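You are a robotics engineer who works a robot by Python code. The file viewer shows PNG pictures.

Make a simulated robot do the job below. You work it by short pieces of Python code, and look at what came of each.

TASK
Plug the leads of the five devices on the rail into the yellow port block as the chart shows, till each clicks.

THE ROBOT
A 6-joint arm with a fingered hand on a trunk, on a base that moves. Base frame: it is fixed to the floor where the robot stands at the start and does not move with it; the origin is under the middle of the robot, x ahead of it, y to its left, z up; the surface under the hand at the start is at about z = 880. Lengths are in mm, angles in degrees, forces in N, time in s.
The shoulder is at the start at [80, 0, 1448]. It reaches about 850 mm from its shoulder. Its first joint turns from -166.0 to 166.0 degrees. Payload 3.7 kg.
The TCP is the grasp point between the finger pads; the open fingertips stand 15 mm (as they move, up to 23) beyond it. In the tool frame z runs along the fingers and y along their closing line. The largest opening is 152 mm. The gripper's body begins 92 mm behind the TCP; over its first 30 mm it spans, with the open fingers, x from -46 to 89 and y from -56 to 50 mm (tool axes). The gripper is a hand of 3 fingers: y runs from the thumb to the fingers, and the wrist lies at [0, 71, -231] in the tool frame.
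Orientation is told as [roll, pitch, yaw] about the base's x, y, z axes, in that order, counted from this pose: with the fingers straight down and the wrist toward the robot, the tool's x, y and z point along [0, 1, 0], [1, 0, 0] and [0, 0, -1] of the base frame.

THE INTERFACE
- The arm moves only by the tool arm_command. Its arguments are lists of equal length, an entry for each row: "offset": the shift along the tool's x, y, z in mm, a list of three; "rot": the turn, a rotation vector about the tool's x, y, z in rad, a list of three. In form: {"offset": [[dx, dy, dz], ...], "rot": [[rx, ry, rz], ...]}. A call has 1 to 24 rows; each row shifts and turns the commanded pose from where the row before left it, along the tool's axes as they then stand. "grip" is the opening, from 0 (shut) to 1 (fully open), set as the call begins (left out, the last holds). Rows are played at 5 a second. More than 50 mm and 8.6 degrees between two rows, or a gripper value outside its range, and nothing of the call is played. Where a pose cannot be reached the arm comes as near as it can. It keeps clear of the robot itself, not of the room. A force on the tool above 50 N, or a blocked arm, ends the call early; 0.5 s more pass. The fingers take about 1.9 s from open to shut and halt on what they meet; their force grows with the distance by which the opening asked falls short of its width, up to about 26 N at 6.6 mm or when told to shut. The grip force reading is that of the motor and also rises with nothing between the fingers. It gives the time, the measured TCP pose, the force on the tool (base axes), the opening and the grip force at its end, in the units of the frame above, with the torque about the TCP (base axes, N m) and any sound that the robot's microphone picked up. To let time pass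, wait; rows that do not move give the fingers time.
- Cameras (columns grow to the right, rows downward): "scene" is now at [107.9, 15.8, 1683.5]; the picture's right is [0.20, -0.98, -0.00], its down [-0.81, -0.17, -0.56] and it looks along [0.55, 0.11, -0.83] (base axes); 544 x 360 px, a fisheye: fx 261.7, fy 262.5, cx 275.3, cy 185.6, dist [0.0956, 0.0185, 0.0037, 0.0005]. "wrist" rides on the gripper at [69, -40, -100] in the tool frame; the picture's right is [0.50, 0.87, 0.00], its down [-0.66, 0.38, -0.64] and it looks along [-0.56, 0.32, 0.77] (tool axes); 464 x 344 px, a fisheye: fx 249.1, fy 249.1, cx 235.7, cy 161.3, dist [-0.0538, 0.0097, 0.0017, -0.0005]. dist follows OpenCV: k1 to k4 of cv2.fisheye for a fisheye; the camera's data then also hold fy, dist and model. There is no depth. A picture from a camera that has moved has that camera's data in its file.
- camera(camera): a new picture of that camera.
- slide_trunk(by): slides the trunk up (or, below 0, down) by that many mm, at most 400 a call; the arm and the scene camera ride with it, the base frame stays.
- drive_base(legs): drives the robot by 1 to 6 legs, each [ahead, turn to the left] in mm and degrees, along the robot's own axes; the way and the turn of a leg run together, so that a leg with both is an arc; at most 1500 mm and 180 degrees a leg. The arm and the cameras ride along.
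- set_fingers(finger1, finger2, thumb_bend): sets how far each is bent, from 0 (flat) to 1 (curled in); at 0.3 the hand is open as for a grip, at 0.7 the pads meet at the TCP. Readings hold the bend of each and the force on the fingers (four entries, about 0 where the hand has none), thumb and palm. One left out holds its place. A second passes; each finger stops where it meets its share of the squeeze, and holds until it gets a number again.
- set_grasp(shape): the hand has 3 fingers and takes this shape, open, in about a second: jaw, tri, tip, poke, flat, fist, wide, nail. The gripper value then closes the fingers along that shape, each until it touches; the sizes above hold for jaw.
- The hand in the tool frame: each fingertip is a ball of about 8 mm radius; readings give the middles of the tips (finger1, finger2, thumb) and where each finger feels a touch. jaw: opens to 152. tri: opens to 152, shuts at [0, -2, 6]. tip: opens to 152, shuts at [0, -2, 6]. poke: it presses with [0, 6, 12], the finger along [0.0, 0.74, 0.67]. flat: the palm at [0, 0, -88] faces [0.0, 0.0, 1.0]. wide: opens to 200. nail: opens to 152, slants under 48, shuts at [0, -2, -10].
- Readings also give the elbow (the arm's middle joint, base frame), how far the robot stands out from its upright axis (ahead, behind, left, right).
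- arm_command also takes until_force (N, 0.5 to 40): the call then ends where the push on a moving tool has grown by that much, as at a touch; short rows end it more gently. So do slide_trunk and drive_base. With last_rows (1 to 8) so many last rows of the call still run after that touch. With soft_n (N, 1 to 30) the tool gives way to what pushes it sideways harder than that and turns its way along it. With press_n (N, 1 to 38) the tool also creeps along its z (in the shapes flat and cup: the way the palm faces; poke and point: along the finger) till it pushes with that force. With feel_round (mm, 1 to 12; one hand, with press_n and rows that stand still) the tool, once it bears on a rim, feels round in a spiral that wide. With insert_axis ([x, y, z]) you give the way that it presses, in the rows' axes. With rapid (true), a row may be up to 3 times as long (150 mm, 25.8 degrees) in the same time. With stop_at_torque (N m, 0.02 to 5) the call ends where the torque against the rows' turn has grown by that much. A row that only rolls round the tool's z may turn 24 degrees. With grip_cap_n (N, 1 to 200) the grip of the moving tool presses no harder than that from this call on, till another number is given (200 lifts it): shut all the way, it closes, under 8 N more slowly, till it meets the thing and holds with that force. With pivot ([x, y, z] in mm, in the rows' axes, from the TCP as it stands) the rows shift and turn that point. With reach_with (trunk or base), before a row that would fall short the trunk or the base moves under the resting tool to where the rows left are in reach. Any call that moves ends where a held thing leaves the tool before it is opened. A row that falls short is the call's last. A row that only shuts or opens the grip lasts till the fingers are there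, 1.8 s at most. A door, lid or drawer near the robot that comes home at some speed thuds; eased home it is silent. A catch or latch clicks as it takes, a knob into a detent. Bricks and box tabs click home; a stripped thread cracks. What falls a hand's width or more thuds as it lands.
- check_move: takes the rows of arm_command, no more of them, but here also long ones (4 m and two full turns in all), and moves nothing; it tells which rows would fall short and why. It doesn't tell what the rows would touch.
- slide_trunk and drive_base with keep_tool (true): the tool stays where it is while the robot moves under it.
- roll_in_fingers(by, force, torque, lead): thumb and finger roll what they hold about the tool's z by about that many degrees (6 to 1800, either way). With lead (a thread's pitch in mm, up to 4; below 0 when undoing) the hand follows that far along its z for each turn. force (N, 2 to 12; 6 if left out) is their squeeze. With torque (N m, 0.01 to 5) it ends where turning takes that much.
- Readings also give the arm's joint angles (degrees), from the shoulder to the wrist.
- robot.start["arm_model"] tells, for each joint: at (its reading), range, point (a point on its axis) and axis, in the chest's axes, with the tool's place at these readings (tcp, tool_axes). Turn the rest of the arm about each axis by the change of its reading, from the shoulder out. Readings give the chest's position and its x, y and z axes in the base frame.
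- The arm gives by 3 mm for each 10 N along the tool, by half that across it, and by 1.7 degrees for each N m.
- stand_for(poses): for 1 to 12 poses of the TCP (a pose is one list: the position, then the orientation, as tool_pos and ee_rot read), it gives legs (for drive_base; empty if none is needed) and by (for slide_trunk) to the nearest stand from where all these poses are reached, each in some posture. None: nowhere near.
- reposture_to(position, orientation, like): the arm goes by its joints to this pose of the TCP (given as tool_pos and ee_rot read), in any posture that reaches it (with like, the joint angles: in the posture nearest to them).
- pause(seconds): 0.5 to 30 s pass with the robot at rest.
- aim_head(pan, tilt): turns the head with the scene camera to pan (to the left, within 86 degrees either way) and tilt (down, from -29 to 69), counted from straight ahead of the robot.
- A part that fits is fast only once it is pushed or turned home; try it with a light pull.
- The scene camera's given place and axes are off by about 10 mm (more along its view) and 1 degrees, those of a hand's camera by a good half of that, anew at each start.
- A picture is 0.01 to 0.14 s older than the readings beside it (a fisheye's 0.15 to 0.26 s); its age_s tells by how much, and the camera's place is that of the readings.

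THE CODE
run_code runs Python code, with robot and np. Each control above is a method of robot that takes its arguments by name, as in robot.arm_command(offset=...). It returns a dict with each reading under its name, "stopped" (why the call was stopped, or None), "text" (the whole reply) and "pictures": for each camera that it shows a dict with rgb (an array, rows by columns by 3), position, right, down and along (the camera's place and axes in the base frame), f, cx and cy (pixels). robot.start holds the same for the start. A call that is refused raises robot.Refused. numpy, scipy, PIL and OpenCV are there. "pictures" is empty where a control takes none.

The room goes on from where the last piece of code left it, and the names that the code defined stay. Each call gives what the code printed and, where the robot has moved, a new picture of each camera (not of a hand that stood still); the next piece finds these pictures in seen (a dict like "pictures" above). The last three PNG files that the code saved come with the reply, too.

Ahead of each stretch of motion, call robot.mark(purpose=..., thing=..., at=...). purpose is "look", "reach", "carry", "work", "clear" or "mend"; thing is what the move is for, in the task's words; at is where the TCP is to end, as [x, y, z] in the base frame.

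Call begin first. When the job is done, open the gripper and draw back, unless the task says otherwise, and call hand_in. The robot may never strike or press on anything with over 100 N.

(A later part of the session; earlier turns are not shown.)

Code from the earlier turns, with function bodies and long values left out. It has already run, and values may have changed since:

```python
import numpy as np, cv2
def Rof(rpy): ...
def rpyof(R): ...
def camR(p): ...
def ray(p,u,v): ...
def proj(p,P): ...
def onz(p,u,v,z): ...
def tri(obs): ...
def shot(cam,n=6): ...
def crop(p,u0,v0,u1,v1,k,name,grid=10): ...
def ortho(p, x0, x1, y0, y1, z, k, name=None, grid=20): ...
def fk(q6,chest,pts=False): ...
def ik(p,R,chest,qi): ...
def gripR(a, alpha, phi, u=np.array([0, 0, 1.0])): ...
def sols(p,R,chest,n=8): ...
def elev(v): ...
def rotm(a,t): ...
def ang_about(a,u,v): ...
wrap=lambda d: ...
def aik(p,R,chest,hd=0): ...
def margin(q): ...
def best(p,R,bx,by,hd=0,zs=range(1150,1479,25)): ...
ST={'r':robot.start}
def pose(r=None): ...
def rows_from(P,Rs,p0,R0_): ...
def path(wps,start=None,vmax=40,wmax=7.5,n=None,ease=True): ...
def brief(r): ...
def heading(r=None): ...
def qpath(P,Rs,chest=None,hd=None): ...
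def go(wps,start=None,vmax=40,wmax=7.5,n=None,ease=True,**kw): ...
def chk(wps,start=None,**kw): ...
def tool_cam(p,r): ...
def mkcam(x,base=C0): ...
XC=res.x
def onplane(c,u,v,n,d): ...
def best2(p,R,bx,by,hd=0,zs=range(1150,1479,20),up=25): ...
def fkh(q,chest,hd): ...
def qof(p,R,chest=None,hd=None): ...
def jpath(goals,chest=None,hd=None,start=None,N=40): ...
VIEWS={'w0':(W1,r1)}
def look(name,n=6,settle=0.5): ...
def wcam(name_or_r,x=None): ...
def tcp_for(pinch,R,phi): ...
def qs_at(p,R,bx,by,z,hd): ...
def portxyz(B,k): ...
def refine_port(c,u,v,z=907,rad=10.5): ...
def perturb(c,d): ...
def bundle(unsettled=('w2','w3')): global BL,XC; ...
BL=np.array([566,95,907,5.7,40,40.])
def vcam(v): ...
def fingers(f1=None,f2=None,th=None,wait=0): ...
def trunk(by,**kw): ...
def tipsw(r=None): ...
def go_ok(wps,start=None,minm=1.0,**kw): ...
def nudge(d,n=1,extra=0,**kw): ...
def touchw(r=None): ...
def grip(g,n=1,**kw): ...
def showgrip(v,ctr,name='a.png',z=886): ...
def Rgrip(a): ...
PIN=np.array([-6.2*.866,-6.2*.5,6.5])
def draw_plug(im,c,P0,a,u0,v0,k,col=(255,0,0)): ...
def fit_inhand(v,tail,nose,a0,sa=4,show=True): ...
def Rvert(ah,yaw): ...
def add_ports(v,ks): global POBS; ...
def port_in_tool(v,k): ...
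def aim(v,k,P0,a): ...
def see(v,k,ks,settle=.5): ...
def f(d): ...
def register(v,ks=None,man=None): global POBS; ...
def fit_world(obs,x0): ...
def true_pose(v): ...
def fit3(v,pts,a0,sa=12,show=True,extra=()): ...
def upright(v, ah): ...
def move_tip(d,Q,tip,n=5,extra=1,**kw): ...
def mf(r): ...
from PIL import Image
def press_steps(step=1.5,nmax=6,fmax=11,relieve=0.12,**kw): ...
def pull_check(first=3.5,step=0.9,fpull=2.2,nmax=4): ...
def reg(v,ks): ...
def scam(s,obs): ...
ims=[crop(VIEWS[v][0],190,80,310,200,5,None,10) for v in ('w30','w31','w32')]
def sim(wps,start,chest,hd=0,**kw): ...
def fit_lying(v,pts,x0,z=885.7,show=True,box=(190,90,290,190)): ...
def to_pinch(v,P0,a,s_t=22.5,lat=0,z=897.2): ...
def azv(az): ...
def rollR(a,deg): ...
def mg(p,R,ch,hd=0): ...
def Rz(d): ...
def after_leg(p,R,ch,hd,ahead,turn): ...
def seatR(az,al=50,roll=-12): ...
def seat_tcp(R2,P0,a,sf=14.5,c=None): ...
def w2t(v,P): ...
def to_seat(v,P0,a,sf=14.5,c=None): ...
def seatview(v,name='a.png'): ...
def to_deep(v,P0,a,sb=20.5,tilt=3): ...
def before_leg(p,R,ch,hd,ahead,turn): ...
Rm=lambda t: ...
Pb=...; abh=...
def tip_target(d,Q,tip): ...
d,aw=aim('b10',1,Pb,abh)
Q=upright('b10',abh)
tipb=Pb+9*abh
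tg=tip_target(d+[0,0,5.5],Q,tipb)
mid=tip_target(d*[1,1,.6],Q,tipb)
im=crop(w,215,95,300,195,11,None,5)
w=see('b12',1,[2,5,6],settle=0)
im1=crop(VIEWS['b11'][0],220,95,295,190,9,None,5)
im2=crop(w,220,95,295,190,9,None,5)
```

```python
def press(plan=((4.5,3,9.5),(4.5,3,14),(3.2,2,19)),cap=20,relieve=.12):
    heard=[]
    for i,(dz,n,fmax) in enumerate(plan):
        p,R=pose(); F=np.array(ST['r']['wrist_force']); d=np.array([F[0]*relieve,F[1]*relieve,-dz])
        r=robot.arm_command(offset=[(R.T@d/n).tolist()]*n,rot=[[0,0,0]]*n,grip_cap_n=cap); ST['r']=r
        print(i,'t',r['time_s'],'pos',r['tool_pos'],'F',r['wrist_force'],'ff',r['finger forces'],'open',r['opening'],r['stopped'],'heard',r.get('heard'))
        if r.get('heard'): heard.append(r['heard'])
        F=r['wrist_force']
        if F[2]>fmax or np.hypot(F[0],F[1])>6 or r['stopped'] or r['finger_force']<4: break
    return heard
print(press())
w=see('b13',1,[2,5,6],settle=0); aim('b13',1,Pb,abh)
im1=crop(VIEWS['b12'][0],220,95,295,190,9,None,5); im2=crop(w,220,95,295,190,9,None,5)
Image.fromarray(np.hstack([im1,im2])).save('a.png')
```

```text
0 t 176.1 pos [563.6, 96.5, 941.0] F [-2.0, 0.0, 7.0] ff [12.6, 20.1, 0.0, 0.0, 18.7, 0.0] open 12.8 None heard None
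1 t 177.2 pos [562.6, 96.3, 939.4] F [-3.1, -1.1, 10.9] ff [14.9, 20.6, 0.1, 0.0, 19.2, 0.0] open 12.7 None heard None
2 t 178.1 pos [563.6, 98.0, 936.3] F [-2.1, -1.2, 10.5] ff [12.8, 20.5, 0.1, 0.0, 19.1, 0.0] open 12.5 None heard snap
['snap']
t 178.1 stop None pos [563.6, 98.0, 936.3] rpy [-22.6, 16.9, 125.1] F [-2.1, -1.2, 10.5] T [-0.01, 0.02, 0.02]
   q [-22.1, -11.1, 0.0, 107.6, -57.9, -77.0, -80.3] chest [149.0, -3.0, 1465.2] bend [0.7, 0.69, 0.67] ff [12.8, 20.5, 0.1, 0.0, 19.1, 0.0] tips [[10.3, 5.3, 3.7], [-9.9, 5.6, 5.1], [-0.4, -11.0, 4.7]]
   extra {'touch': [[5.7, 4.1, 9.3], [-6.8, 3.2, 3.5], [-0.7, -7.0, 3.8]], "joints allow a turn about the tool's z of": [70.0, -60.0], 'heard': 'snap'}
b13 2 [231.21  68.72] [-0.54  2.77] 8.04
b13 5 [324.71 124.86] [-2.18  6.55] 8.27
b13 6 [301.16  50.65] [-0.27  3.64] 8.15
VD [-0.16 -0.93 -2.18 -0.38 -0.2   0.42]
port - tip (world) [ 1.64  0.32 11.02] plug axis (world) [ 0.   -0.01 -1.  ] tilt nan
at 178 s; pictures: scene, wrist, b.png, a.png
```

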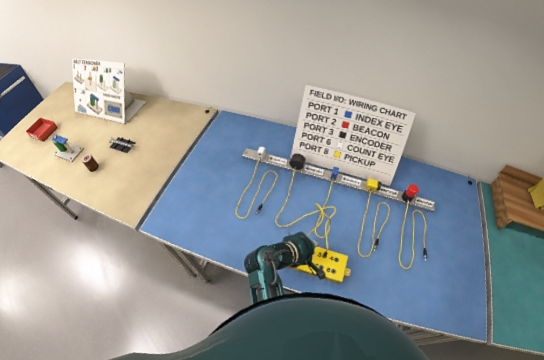

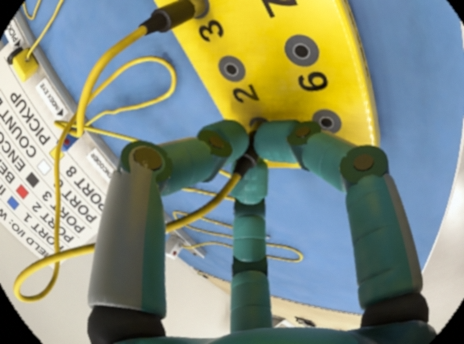

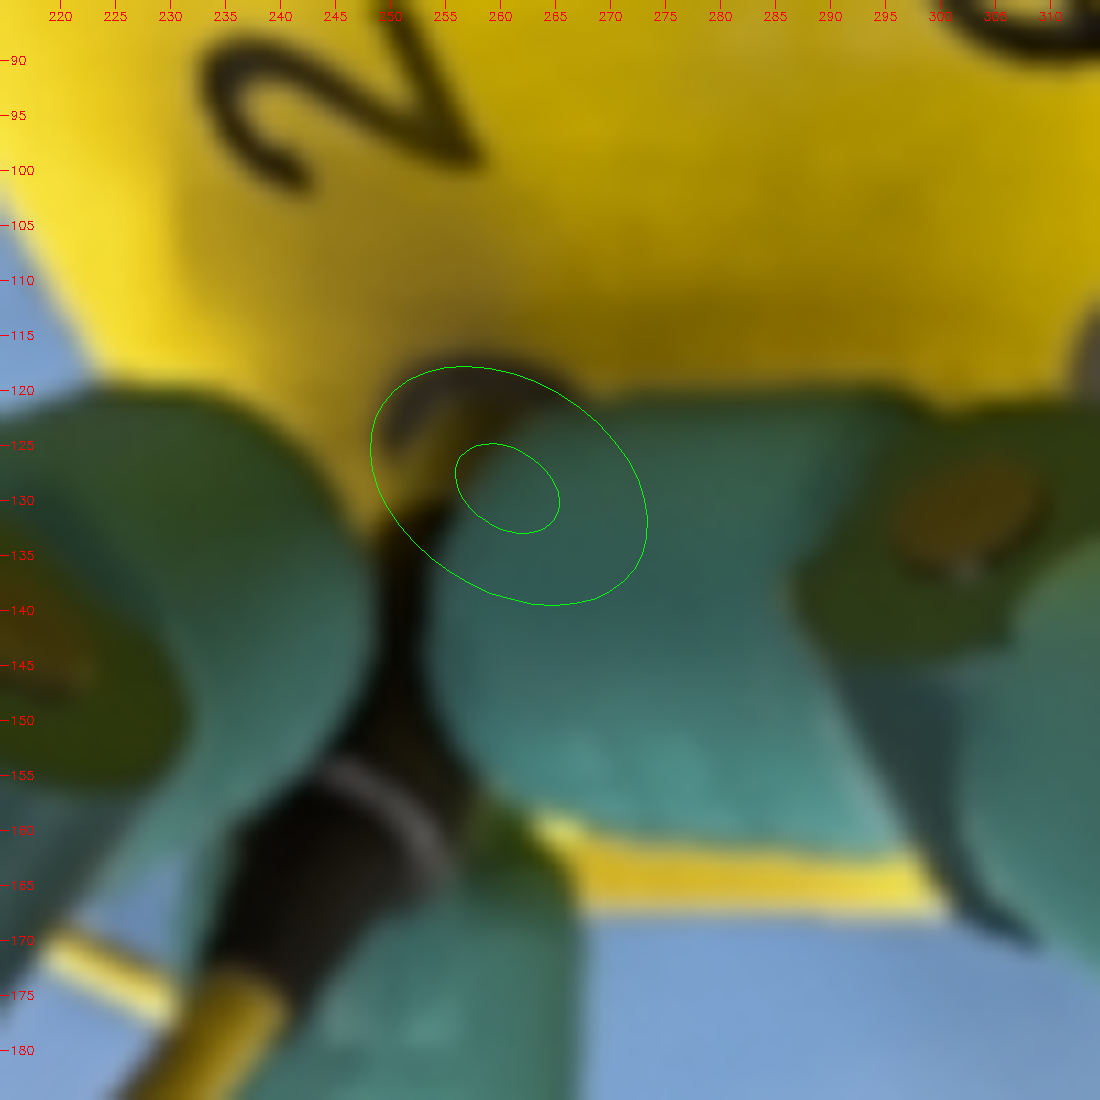

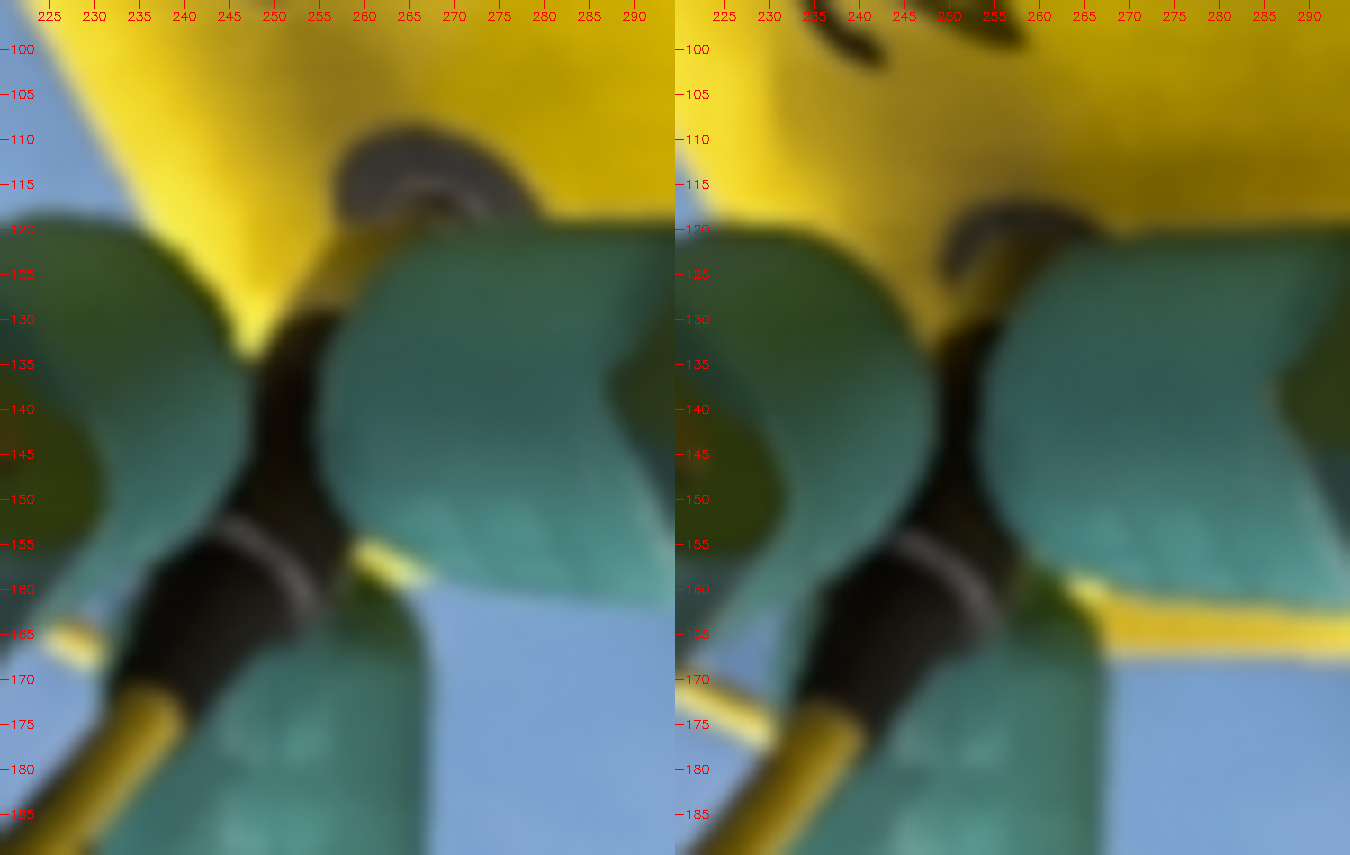

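```python
press(((1.6,1,20),))
robot.mark(purpose='work',thing='light pull on the index eye plug in port 1',at=[564,97,938])
F=ST['r']['wrist_force'][2]
r=pull_check(0.45*F+1.0,1.2,2.2,4)
w=look('b14',settle=0)
im1=crop(VIEWS['b13'][0],220,95,295,190,9,None,5); im2=crop(w,220,95,295,190,9,None,5)
Image.fromarray(np.hstack([im1,im2])).save('a.png')
```

```text
0 t 178.8 pos [563.5, 98.0, 936.1] F [0.0, -0.7, 12.9] ff [12.8, 20.9, 0.0, 0.0, 19.3, 0.1] open 13.0 None heard None
0 t 179.7 pos [563.7, 98.0, 936.7] F [0.7, -0.5, 0.9] ff [9.2, 20.2, 0.1, 0.0, 19.1, 0.0] None None
1 t 180.4 pos [563.8, 96.9, 936.6] F [0.7, 0.2, -1.6] ff [5.7, 16.0, 0.0, 0.0, 13.9, 0.1] None None
2 t 181.1 pos [564.0, 96.8, 936.9] F [-0.9, 0.7, -5.0] ff [8.1, 18.0, 0.1, 0.0, 15.9, 0.0] None None
at 181 s; pictures: scene, wrist, a.png
```

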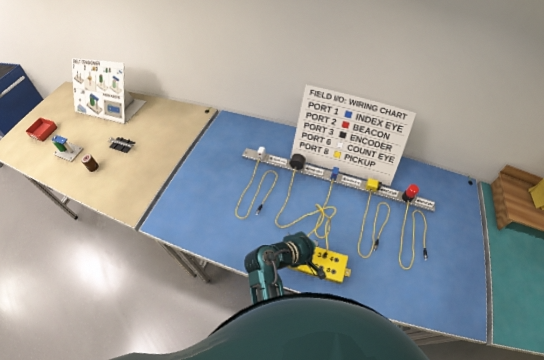

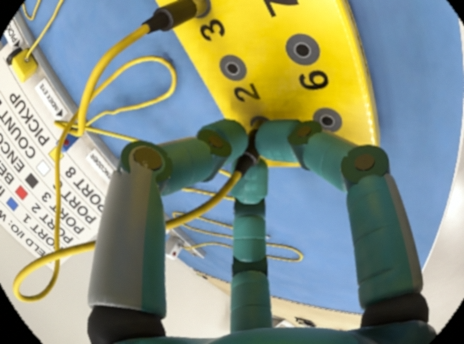

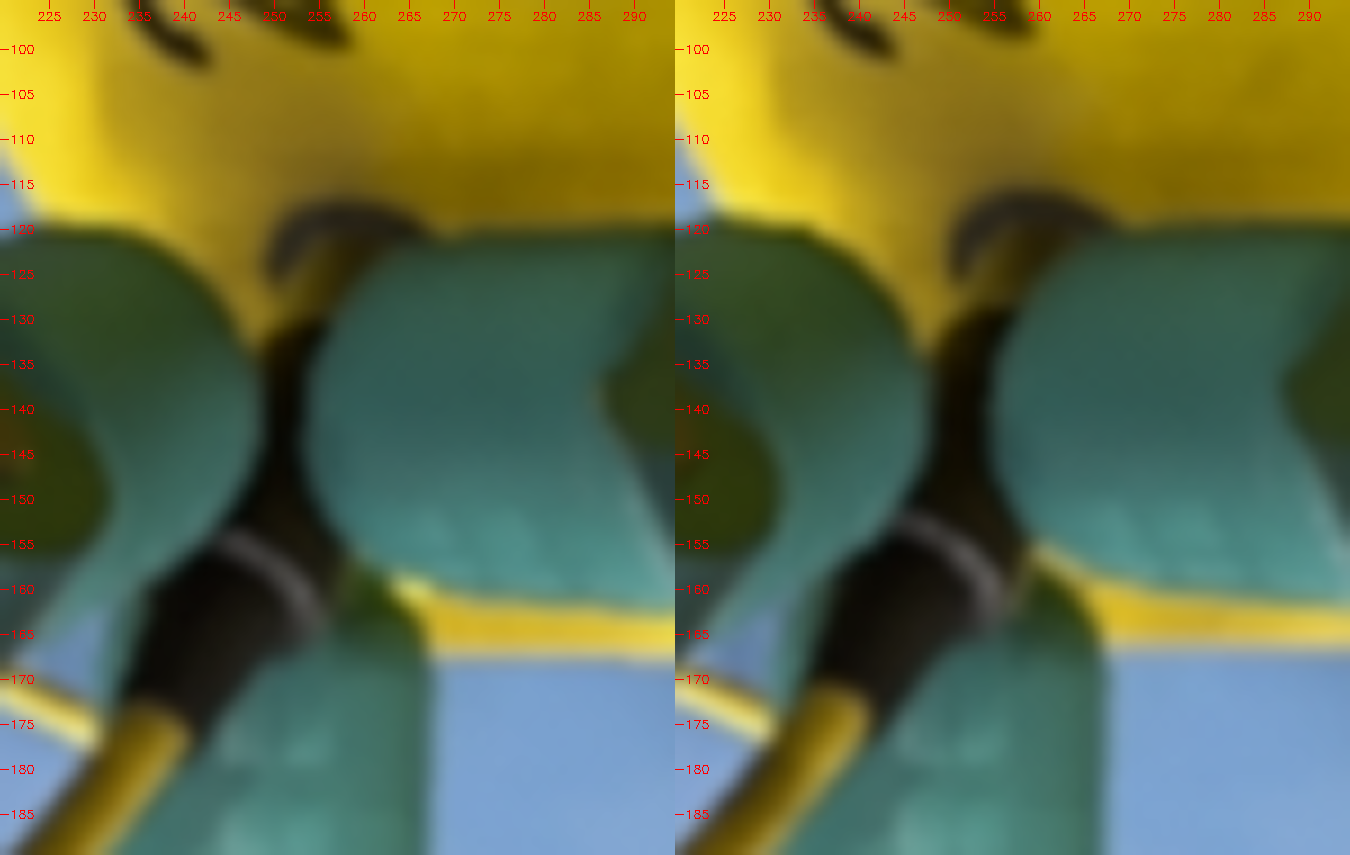

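```python
def release_up(at,thing):
    p,R=pose()
    robot.mark(purpose='clear',thing=thing,at=at)
    dz=[0,0,3,8,14,20,22,13]
    r=robot.arm_command(offset=[(R.T@np.array([0.04*d,0,d])).tolist() for d in dz],rot=[[0,0,0]]*len(dz),grip=22/152); ST['r']=r; brief(r)
release_up([567,97,1017],'index eye plug in port 1')
w=look('c1',settle=.4); s=shot('scene'); sc1=s
crop(s,240,150,440,300,6,'b.png',10)
register('b8',man={8:(295.5,76.2),7:(312.6,100.4)})
ims=[ortho(vcam(v),620,800,-180,-60,884,5,None,10) for v in ('b6','b8')]
Image.fromarray(np.hstack(ims)).save('a.png')
```

```text
t 184.6 stop None pos [565.5, 96.4, 1018.0] rpy [-22.3, 16.8, 125.0] F [0.4, 0.1, -1.1] T [-0.03, -0.01, -0.03]
   q [-21.3, -8.8, 0.0, 124.1, -55.2, -86.9, -96.6] chest [150.7, -1.9, 1464.4] bend [0.65, 0.65, 0.64] ff [0.0, 0.1, 0.0, 0.0, 0.0, 0.0] tips [[16.2, 9.3, 5.1], [-16.1, 8.8, 5.6], [0.1, -18.4, 5.7]]
   extra {"joints allow a turn about the tool's z of": [40.0, -60.0]}
Traceback (most recent call last):
  File "code123", line 8, in <module>
    w=look('c1',settle=.4); s=shot('scene'); sc1=s
  File "code15", line 8, in look
    r=robot.pause(seconds=settle); ST['r']=r
Refused: 0.4 is not a number from 0.5 to 30
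at 185 s; pictures: scene, wrist
```

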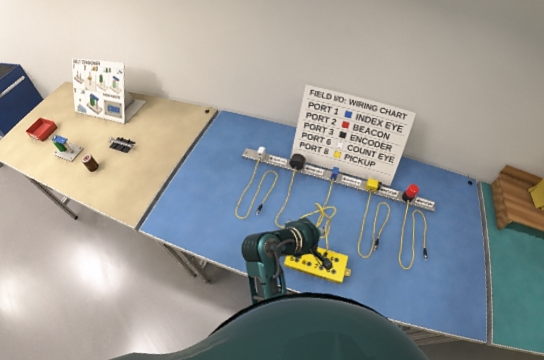

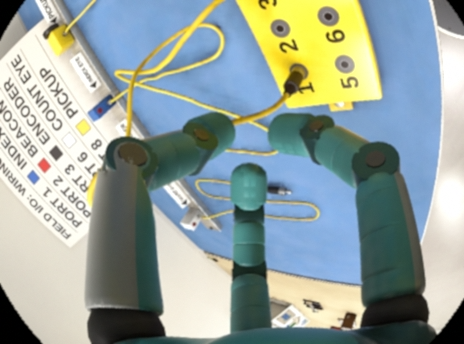

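```python
w=look('c1',settle=0); s=shot('scene'); sc1=s
crop(s,240,150,440,300,6,'b.png',10)
register('b8',man={8:(295.5,76.2),7:(312.6,100.4)})
ims=[ortho(vcam(v),620,800,-180,-60,884,5,None,10) for v in ('b6','b8')]
Image.fromarray(np.hstack(ims)).save('a.png')
```

```text
b8 VD [-0.93 -0.62  0.59  0.    0.03  0.01] res [ 0.1 -0.3 -0.1  0.2]
at 185 s; pictures: b.png, a.png
```

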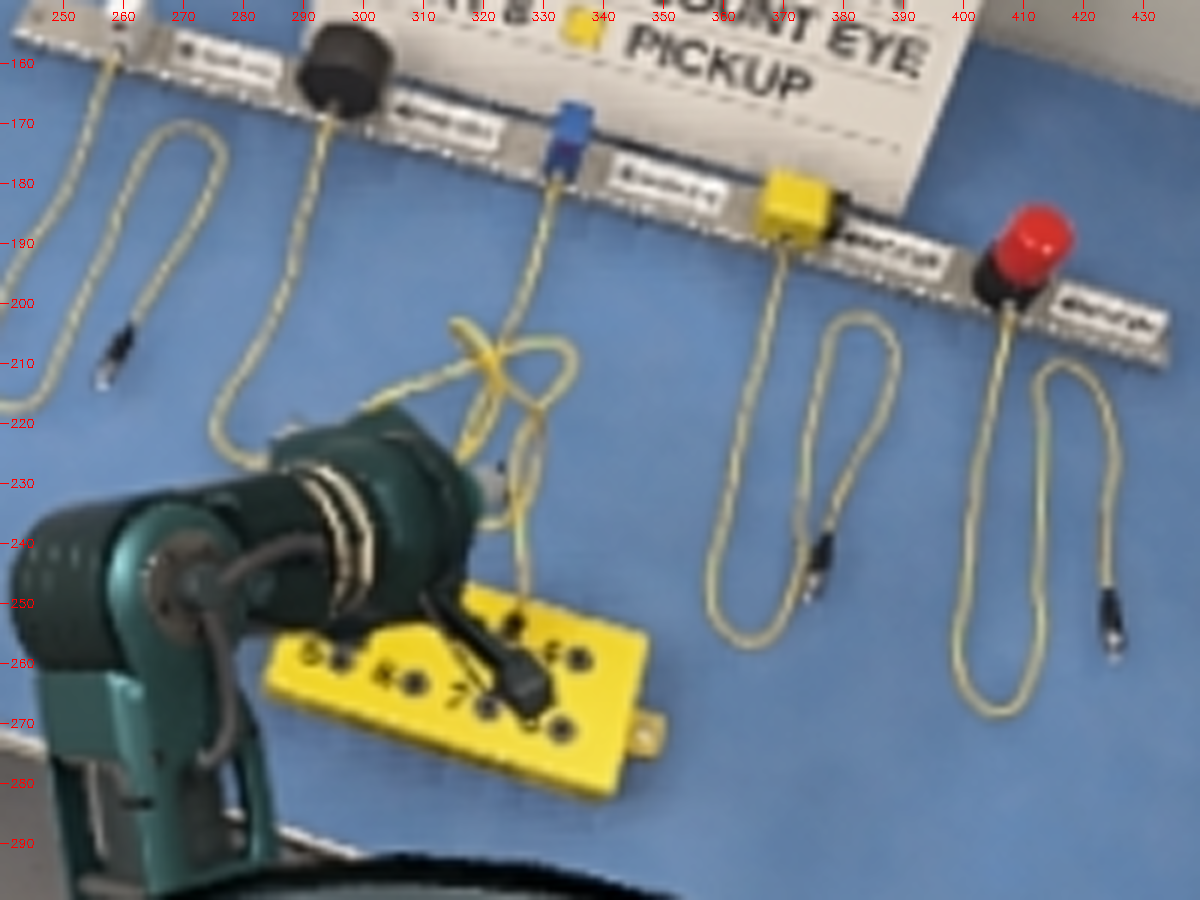

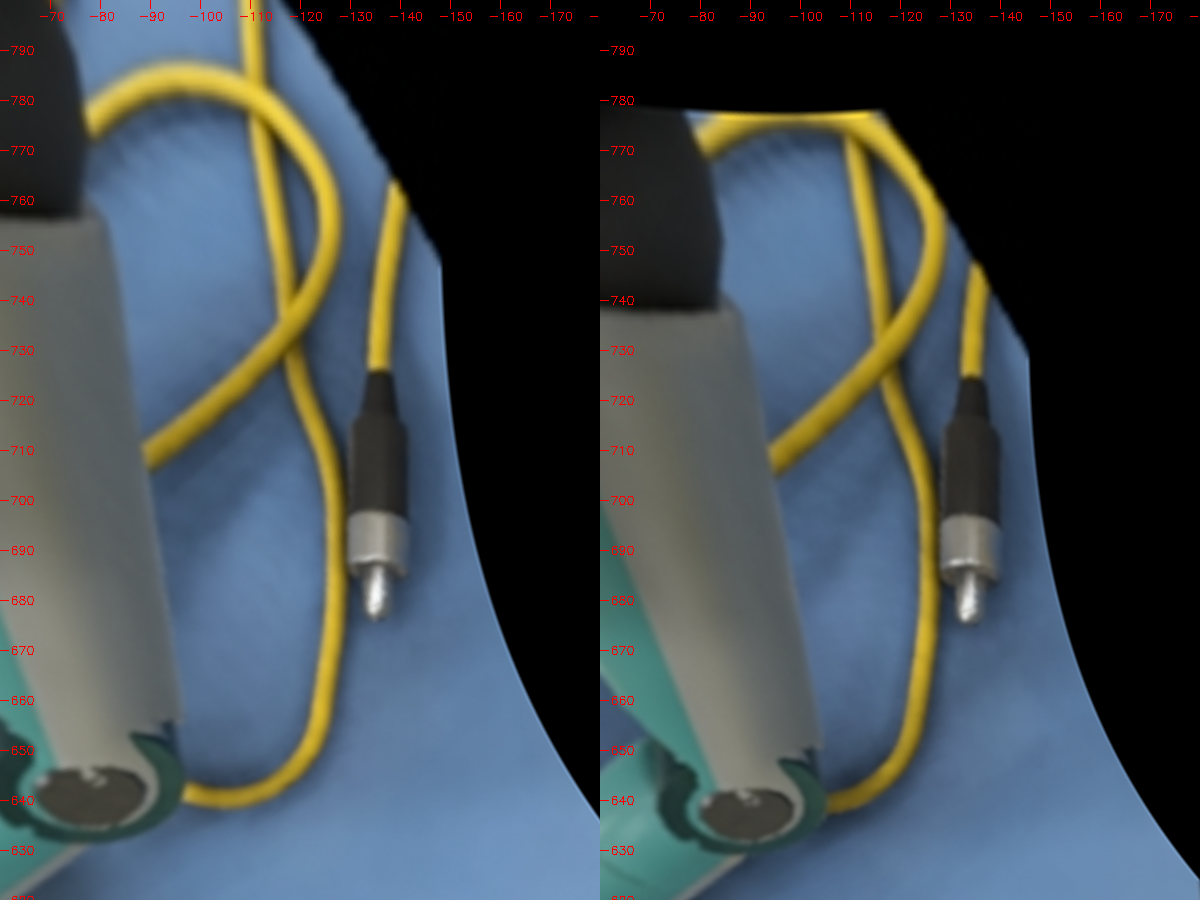

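```python
reg('c1',[2,5,6])
cw=vcam('c1')
SD=scam(sc1,[(portxyz(BL,8),(333.0,270.9)),(portxyz(BL,4),(335.9,259.0)),(portxyz(BL,6),(308.5,263.2)),(portxyz(BL,5),(296.3,259.3)),((724,-135.3,885.7),(377.2,238.0))]); cs=perturb(sc1,SD)
print('tongue of blue',tri([(cs,315.3,203.3),(cw,90.5,195)]))
print('tongue of black',tri([(cs,334.5,208.5),(cw,116,74)]))
for u,v in [(280,103),(265,113),(250,119),(237,122)]:
    print((u,v),[np.round(onz(cw,u,v,z)).tolist() for z in (965,980,995)])
ay=np.array([-1,.01,0]); Py=np.array([686,-134.8,885.7]); Ry=Rgrip(ay); ty=Py-21.5*ay+[0,0,3.8]-Ry@PIN; print(ty)
p,R=pose(); ch=np.array(ST['r']['chest position']); hd=heading(); print(ch,hd)
for leg in ([130,-30],[136,-36],[140,-45]):
    p2,Rr,c2,h2=after_leg(p,R,ch,hd,*leg); print(leg,np.round(p2),np.round(c2),round(h2))
    for z in (1380,1400,1420):
        c3=[c2[0],c2[1],z]; print('   ',z,[qs_at(ty+d,Ry,*c3,h2) for d in ([0,0,0],[32,-3,3],[36,-3,20],[0,0,20])])
```

```text
c1 2 [279.82  27.97] [-1.17  0.83] 7.85
c1 5 [344.71  63.91] [0.3  2.27] 7.86
c1 6 [327.88  15.82] [0.03 0.96] 7.92
VD [ 0.27 -0.12 -2.63 -0.08  0.02  0.05]
scene corr [ 0.45  4.43  4.09 -0.01 -0.96  0.1 ] [-0.2 -0.1 -0.1  0.2 -0.   0.   0.1  0.   0.2 -0.1]
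tongue of blue (array([ 652.16,   92.22, 1069.  ]), [array([ 2.9, -0.2]), array([10. ,  6.8])])
tongue of black (array([722.54,  42.5 , 963.51]), [array([0.3, 0.1]), array([0.6, 0.8])])
(280, 103) [[567.0, 96.0, 965.0], [559.0, 87.0, 980.0], [551.0, 78.0, 995.0]]
(265, 113) [[580.0, 103.0, 965.0], [571.0, 94.0, 980.0], [562.0, 84.0, 995.0]]
(250, 119) [[594.0, 108.0, 965.0], [583.0, 98.0, 980.0], [572.0, 88.0, 995.0]]
(237, 122) [[606.0, 110.0, 965.0], [594.0, 100.0, 980.0], [582.0, 89.0, 995.0]]
[ 707.56 -134.55  898.47]
[ 150.7   -1.9 1464.4] 13.822231267532885
[130, -30] [ 688. -127. 1018.] [ 279.   -5. 1464.] -16
    1380 [(array([ -12.,   36.,   54.,  -40., -105., -142.]), 10), (array([ -12.,   46.,   35.,  -38.,  -98., -136.]), 17), (array([ -12.,   45.,   39.,  -39., -101., -139.]), 14), (array([ -12.,   35.,   59.,  -40., -108., -145.]), 7)]
    1400 [(array([ -12.,   37.,   47.,  -39., -101., -139.]), 14), (array([ -12.,   51.,   18.,  -38.,  -89., -129.]), 16), (array([ -12.,   48.,   29.,  -38.,  -95., -134.]), 20), (array([ -12.,   36.,   54.,  -40., -105., -142.]), 10)]
    1420 [(array([ -12.,   39.,   39.,  -38.,  -96., -135.]), 19), None, None, (array([ -12.,   37.,   47.,  -39., -101., -139.]), 14)]
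[136, -36] [ 677. -176. 1018.] [ 284.  -12. 1464.] -22
    1380 [(array([ -19.,   35.,   55.,  -39., -106., -141.]), 9), (array([ -19.,   44.,   38.,  -38., -100., -136.]), 15), (array([ -19.,   44.,   42.,  -39., -103., -138.]), 12), (array([ -19.,   34.,   60.,  -40., -110., -144.]), 5)]
    1400 [(array([ -19.,   36.,   49.,  -38., -102., -138.]), 13), (array([ -19.,   48.,   25.,  -38.,  -93., -131.]), 22), (array([ -19.,   46.,   32.,  -38.,  -97., -134.]), 18), (array([ -19.,   35.,   55.,  -39., -106., -141.]), 9)]
    1420 [(array([ -19.,   37.,   41.,  -38.,  -97., -134.]), 18), None, None, (array([ -19.,   36.,   49.,  -38., -102., -138.]), 13)]
[140, -45] [ 648. -246. 1018.] [ 286.  -22. 1464.] -31
    1380 [(array([ -31.,   36.,   54.,  -38., -107., -138.]), 8), (array([ -31.,   46.,   35.,  -37., -100., -133.]), 15), (array([ -31.,   45.,   39.,  -38., -103., -136.]), 12), (array([ -31.,   35.,   59.,  -40., -111., -142.]), 4)]
    1400 [(array([ -31.,   37.,   47.,  -38., -103., -135.]), 12), (array([ -31.,   53.,   15.,  -37.,  -90., -125.]), 13), (array([ -31.,   48.,   28.,  -37.,  -97., -131.]), 18), (array([ -31.,   36.,   54.,  -38., -107., -138.]), 8)]
    1420 [(array([ -31.,   39.,   39.,  -37.,  -98., -131.]), 17), None, None, (array([ -31.,   37.,   47.,  -38., -103., -135.]), 12)]
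at 185 s; pictures: none, as the robot has not moved
```

```python
c14=wcam('b14')
for uv in [(14,283),(20,297),(25,268)]: print(tri([(cs,315.3,203.3),(c14,*uv)]))
for u,v in [(225,195),(200,217),(170,228),(90,250),(50,258),(25,268)]:
    print((u,v),[np.round(onz(c14,u,v,z)).tolist() for z in (970,985,1000)])
for u,v in [(315.3,203.3),(320,209),(321,215),(319,222),(317,226)]:
    print('s',(u,v),[np.round(onz(cs,u,v,z)).tolist() for z in (970,985,1000)])
crop(VIEWS['c1'][0],60,0,360,240,4,'a.png',20);
```

```text
(array([ 648.85,   87.66, 1074.82]), [array([4.3, 0.2]), array([15.4, 10.8])])
(array([ 644.95,   90.66, 1079.63]), [array([3., 0.]), array([11.3,  7.4])])
(array([ 656.13,   90.11, 1062.6 ]), [array([3.7, 0.2]), array([13.1,  9.3])])
(225, 195) [[557.0, 87.0, 970.0], [538.0, 65.0, 985.0], [519.0, 43.0, 1000.0]]
(200, 217) [[585.0, 112.0, 970.0], [557.0, 82.0, 985.0], [528.0, 52.0, 1000.0]]
(170, 228) [[636.0, 145.0, 970.0], [591.0, 104.0, 985.0], [546.0, 63.0, 1000.0]]
(90, 250) [[-658.0, -652.0, 970.0], [-276.0, -430.0, 985.0], [105.0, -208.0, 1000.0]]
(50, 258) [[258.0, -86.0, 970.0], [338.0, -51.0, 985.0], [417.0, -16.0, 1000.0]]
(25, 268) [[348.0, -36.0, 970.0], [398.0, -17.0, 985.0], [448.0, 1.0, 1000.0]]
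s (315.3, 203.3) [[710.0, 108.0, 970.0], [700.0, 107.0, 985.0], [691.0, 106.0, 1000.0]]
s (320, 209) [[696.0, 87.0, 970.0], [687.0, 86.0, 985.0], [678.0, 85.0, 1000.0]]
s (321, 215) [[677.0, 76.0, 970.0], [668.0, 75.0, 985.0], [659.0, 75.0, 1000.0]]
s (319, 222) [[650.0, 73.0, 970.0], [642.0, 73.0, 985.0], [634.0, 72.0, 1000.0]]
s (317, 226) [[634.0, 74.0, 970.0], [627.0, 73.0, 985.0], [619.0, 73.0, 1000.0]]
at 185 s; pictures: a.png
```

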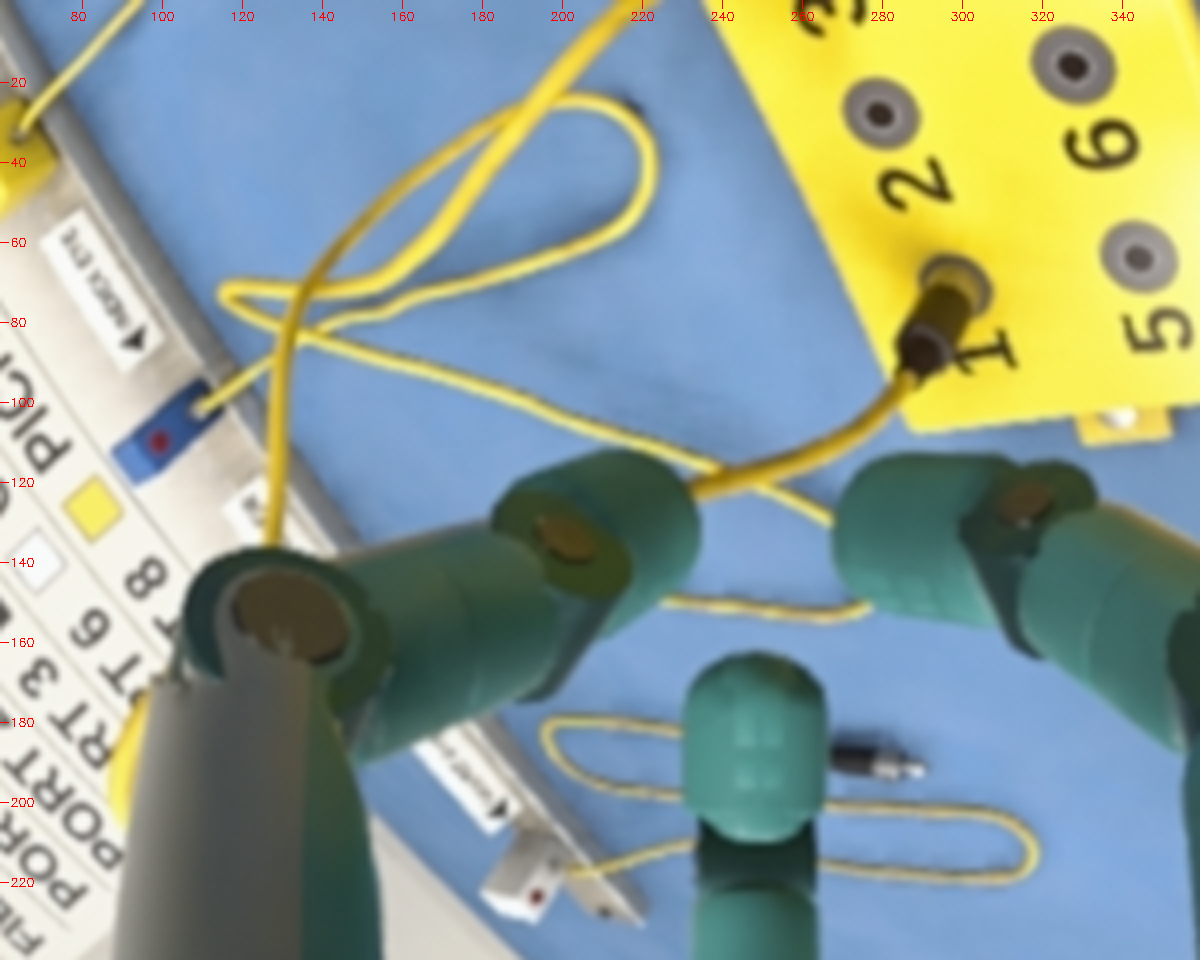

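```python
print(tri([(cw,89,192),(c14,16,287)])); print(tri([(cw,89,192),(c14,16,287),(cs,315.3,203.3)]))
def polydist(uv,poly):
    poly=np.array(poly,float); A=poly[:-1];B=poly[1:]; t=np.clip(((uv-A)*(B-A)).sum(1)/((B-A)**2).sum(1),0,1); return np.linalg.norm(A+t[:,None]*(B-A)-uv,axis=1).min()
def trace(c0,pts,others,rng=(40,330)):
    out=[]
    for u,v in pts:
        d=ray(c0,u,v); ts=np.arange(*rng,1.0); X=c0['position']+ts[:,None]*d
        e=sum(np.array([polydist(uv,poly) for uv in proj(c,X)])*w for c,poly,w in others); i=e.argmin(); out.append(X[i]); print((u,v),np.round(X[i]),round(e[i],1))
    return np.array(out)
pl_c1=[(287,93),(280,103),(265,113),(250,119),(235,122),(190,135),(140,160),(100,200),(89,195),(92,178),(115,150),(127,133),(129,100),(133,78),(145,56),(165,39),(190,26),(208,24)]
pl_s=[(300,235),(317,226),(319,222),(321,215),(320,209),(317,204),(315,203),(316,205),(322,211),(328,217),(330,222),(326,228),(325,236)]
arch=trace(c14,[(225,195),(200,217),(172,229),(88,250),(50,259),(25,270),(15,287),(25,299),(45,288),(54,260),(57,220),(60,170),(70,135),(85,105),(110,75),(140,60)],[(cw,pl_c1,1),(cs,pl_s,2)])
print(tipsw(),pose()[0])
```

```text
(array([ 638.53,   74.63, 1072.35]), [array([-1.2, -1.4]), array([1.4, 1.4])])
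(array([ 649.03,   85.97, 1073.32]), [array([3.4, 9.3]), array([12.3,  3.7]), array([4.8, 0.7])])
(225, 195) [579. 113. 953.] 14.5
(200, 217) [583. 110. 971.] 10.5
(172, 229) [587. 101. 986.] 8.8
(88, 250) [ 600.   79. 1020.] 4.1
(50, 259) [ 658.   91. 1046.] 6.6
(25, 270) [ 638.   73. 1059.] 2.4
(15, 287) [ 630.   70. 1069.] 0.5
(25, 299) [ 632.   79. 1073.] 0.3
(45, 288) [ 598.   70. 1048.] 1.0
(54, 260) [ 662.   96. 1046.] 2.9
(57, 220) [ 664.   81. 1021.] 4.0
(60, 170) [671.  62. 994.] 3.0
(70, 135) [677.  51. 971.] 5.3
(85, 105) [680.  43. 947.] 4.3
(110, 75) [705.  38. 901.] 2.2
(140, 60) [645.  37. 907.] 1.4
[[ 551.5    93.63 1004.91]
 [ 574.46  113.28 1016.34]
 [ 578.18   81.9  1018.23]] [ 565.5   96.4 1018. ]
at 185 s; pictures: none, as the robot has not moved
```

```python
p,R=pose(); pU=p+[-6,-4,60]; chk([(pU,R)]); sim([(pU,R)],(p,R),ch,hd)
leg=[134,-33]
p2,Rr,c2,h2=after_leg(pU,R,ch,hd,*leg); print(np.round(p2),np.round(c2),round(h2))
H=ty+[30,-3,24]
sim([(H+[0,0,72],Ry)],(p2,Rr),c2,h2)
c3=c2-[0,0,72]
sim([(ty+[34,-3,3],Ry),(ty+[0,0,3],Ry),(ty,Ry)],(H,Ry),c3,h2,vmax=15)
```

```text
4 every row is in reach
fingertips at the last pose, as now bent (base frame): [[547.0, 90.0, 1065.0], [569.0, 110.0, 1076.0], [574.0, 78.0, 1079.0]]
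   [ 565.   96. 1028.] [-21.  -8. 126. -55. -88. -98.] 21
   [ 562.   94. 1048.] [ -21.   -7.  130.  -55.  -91. -102.] 17
   [ 560.   93. 1068.] [ -21.   -6.  133.  -55.  -94. -107.] 14
   [ 560.   92. 1078.] [ -21.   -5.  135.  -56.  -95. -109.] 12
[ 677. -152. 1078.] [ 283.   -8. 1464.] -19
   [ 679. -151. 1075.] [ -21.   -4.  134.  -55.  -97. -111.] 13
   [ 683. -150. 1069.] [ -20.   -0.  131.  -53.  -99. -116.] 16
   [ 689. -149. 1061.] [ -18.    4.  126.  -51. -102. -122.] 13
   [ 695. -147. 1053.] [ -17.    8.  121.  -49. -105. -127.] 10
   [ 701. -146. 1044.] [ -16.   12.  114.  -47. -107. -131.] 8
   [ 707. -145. 1036.] [ -16.   16.  106.  -46. -108. -135.] 7
   [ 713. -143. 1028.] [ -16.   20.   98.  -45. -109. -137.] 6
   [ 719. -142. 1020.] [ -15.   25.   88.  -43. -109. -139.] 6
   [ 725. -140. 1012.] [ -15.   29.   77.  -42. -109. -141.] 6
   [ 731. -139. 1003.] [ -15.   35.   63.  -41. -107. -141.] 8
   [ 735. -138.  997.] [ -15.   40.   50.  -39. -104. -140.] 11
   [ 738. -138.  994.] [ -15.   43.   42.  -39. -102. -139.] 13
   [ 740. -138.  916.] [ -15.   44.   38.  -38. -100. -137.] 15
   [ 741. -138.  904.] [ -15.   47.   30.  -38.  -95. -133.] 20
   [ 737. -137.  901.] [ -15.   45.   33.  -38.  -96. -134.] 19
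   [ 718. -135.  901.] [ -16.   38.   47.  -39. -102. -139.] 13
   [ 708. -135.  901.] [ -16.   35.   52.  -39. -104. -140.] 11
   [ 708. -135.  898.] [ -16.   35.   51.  -39. -103. -140.] 12
at 185 s; pictures: scene, wrist
```

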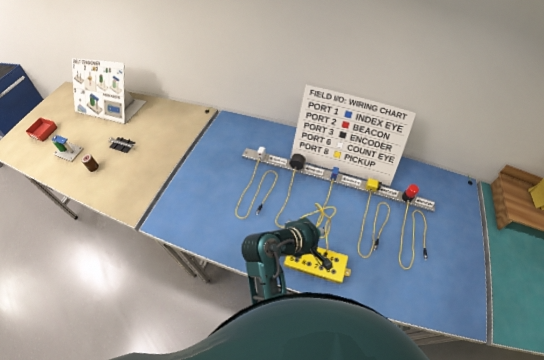

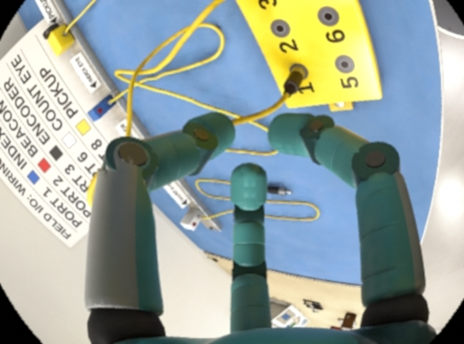

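```python
robot.mark(purpose='reach',thing='pickup plug (yellow)',at=np.round(ty).tolist())
go_ok([(pU,R)],grip=19/152)
r=robot.drive_base(legs=[leg]); ST['r']=r; brief(r)
go_ok([(H+[0,0,72],Ry)])
trunk(-72)
w=look('y1',settle=.6); brief(ST['r'])
showgrip('y1',[722,-130],z=884); print(tipsw(VIEWS['y1'][1]))
s=shot('scene'); crop(s,140,150,380,330,4,'b.png',20);
```

```text
t 185.7 stop None pos [561.9, 91.6, 1079.4] rpy [-22.4, 16.7, 125.0] F [0.3, -0.2, -0.5] T [0.0, -0.01, 0.0]
   q [-21.1, -5.1, 0.0, 135.0, -55.3, -95.1, -108.7] chest [150.7, -2.0, 1464.4] bend [0.65, 0.65, 0.65] ff [0.0, 0.0, 0.0, 0.0, 0.1, 0.0] tips [[15.1, 9.0, 5.9], [-13.8, 9.2, 5.7], [0.5, -18.3, 6.4]]
   extra {"joints allow a turn about the tool's z of": [30.0, -60.0]}
t 187.9 stop None pos [676.9, -156.7, 1078.7] rpy [-22.4, 16.8, 91.5] F [-0.1, 0.0, 0.0] T [0.03, 0.01, 0.02]
   q [-21.2, -5.1, 0.0, 134.8, -55.3, -95.1, -108.6] chest [283.4, -7.4, 1465.9] bend [0.65, 0.65, 0.65] ff [0.0, 0.0, 0.1, 0.0, 0.0, 0.0] tips [[15.1, 9.0, 5.9], [-13.8, 9.2, 5.7], [0.5, -18.3, 6.4]]
t 190.7 stop None pos [738.3, -137.7, 994.2] rpy [41.5, -17.8, 111.4] F [0.6, -0.4, -0.6] T [0.01, 0.03, 0.03]
   q [-16.0, 43.6, 0.0, 40.7, -38.4, -101.4, -138.1] chest [284.1, -8.1, 1464.6] bend [0.65, 0.65, 0.65] ff [0.1, 0.0, 0.0, 0.0, 0.0, 0.0] tips [[15.1, 9.0, 5.9], [-13.8, 9.2, 5.7], [0.5, -18.3, 6.4]]
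   extra {"joints allow a turn about the tool's z of": [10.0, -30.0]}
t 192.1 stop None pos [738.7, -136.6, 922.5] rpy [41.2, -17.8, 111.4] F [0.4, 0.5, -0.1] T [0.03, 0.02, -0.01]
   q [-16.0, 43.2, 0.0, 41.7, -38.5, -101.8, -138.4] chest [283.8, -8.1, 1392.1] bend [0.65, 0.65, 0.65] ff [0.0, 0.0, 0.0, 0.0, 0.0, 0.0] tips [[15.1, 9.0, 5.9], [-13.8, 9.2, 5.7], [0.5, -18.3, 6.4]]
t 192.7 stop None pos [738.7, -136.6, 922.2] rpy [41.2, -17.8, 111.4] F [0.5, -0.4, 0.1] T [-0.01, -0.01, -0.01]
   q [-16.0, 43.2, 0.0, 41.6, -38.5, -101.8, -138.4] chest [283.8, -8.0, 1392.1] bend [0.65, 0.65, 0.65] ff [0.0, 0.0, 0.0, 0.0, 0.0, 0.0] tips [[15.1, 9.0, 5.9], [-13.8, 9.2, 5.7], [0.5, -18.3, 6.4]]
   extra {'mean force': [0.21, 0.29, 0.03]}
[[ 721.99 -135.75  930.19]
 [ 740.18 -122.22  912.27]
 [ 740.28 -153.22  912.33]]
at 193 s; pictures: scene, wrist, a.png, b.png
```

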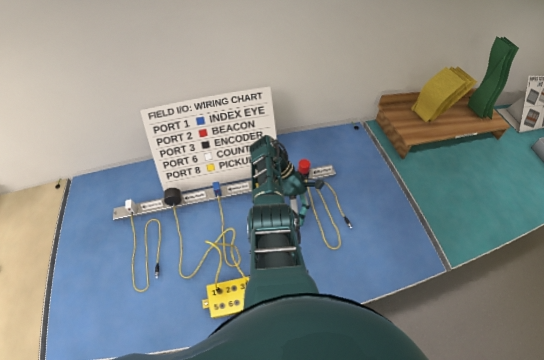

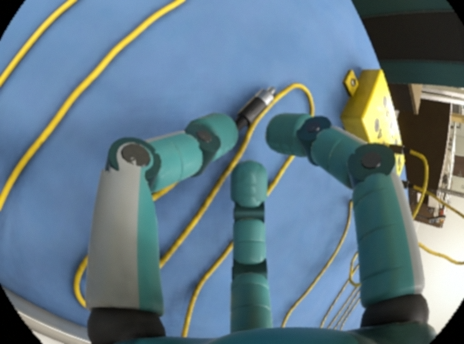

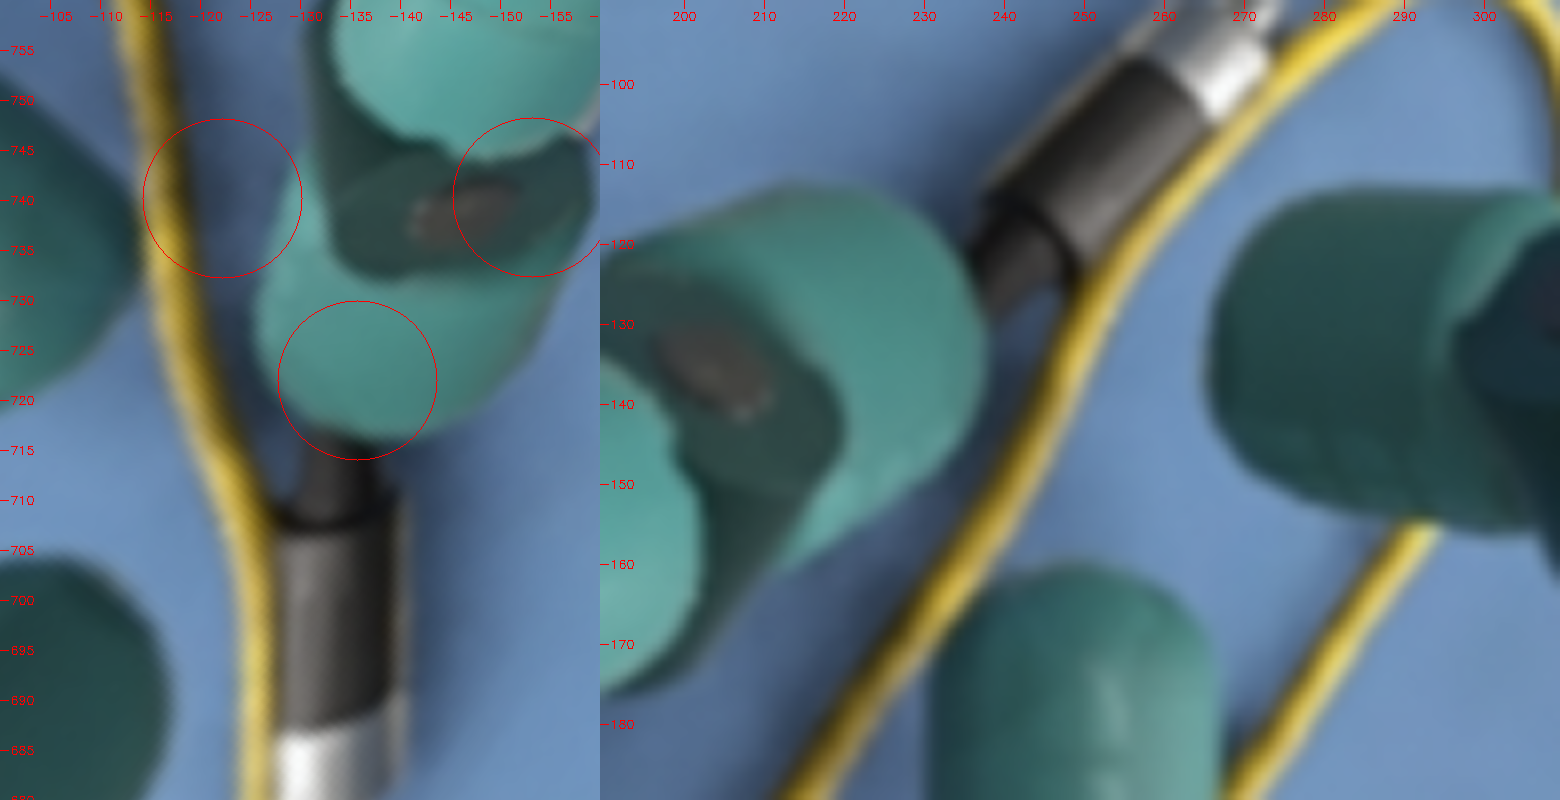

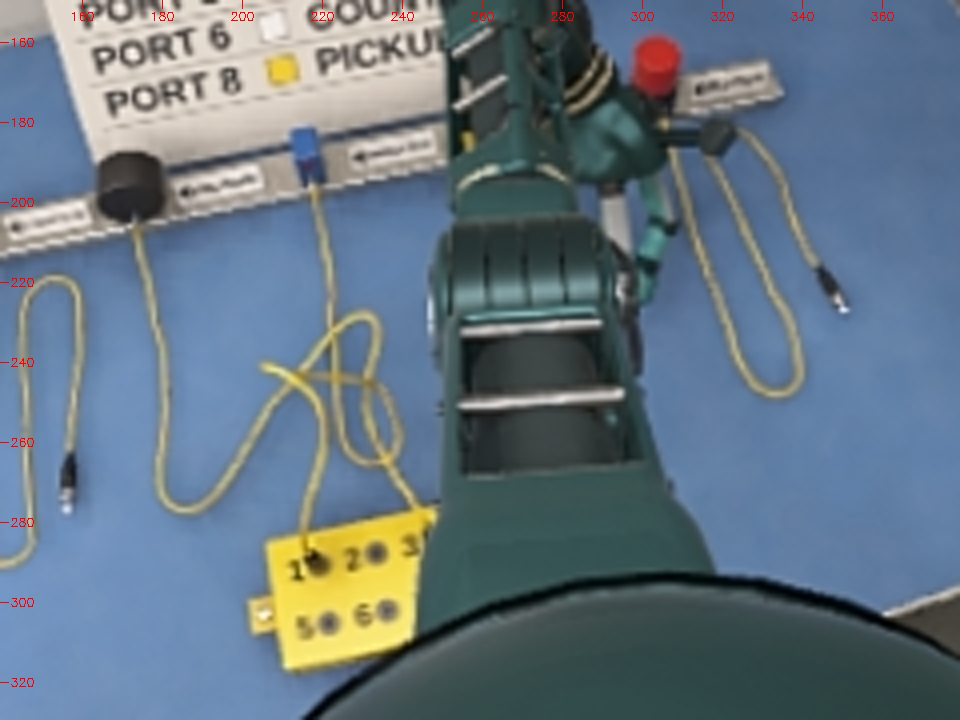

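```python
Pw,aw=fit_lying('y1',[(-6.3,(271.8,90.2)),(27.5,(243.5,119.3))],(684,-134,180),box=(215,70,305,160))
c=wcam('y1'); print([np.round(onz(c,u,v,882)[:2],1) for u,v in [(275,97),(262,111),(250,127),(242,148),(230,168),(216,188)]])
```

```text
nut front [ 682.62 -134.13  885.7 ] az 179.1 res [-0.1   0.06  0.08 -0.05] | ball mid: s 57.7 lateral 2.7 z 912.3 skew 1.1
[array([ 673.9, -126. ]), array([ 691.3, -126.1]), array([ 707.3, -124.6]), array([ 722.1, -118.1]), array([ 738.2, -114.9]), array([ 755. , -112.9])]
at 193 s; pictures: a.png
```

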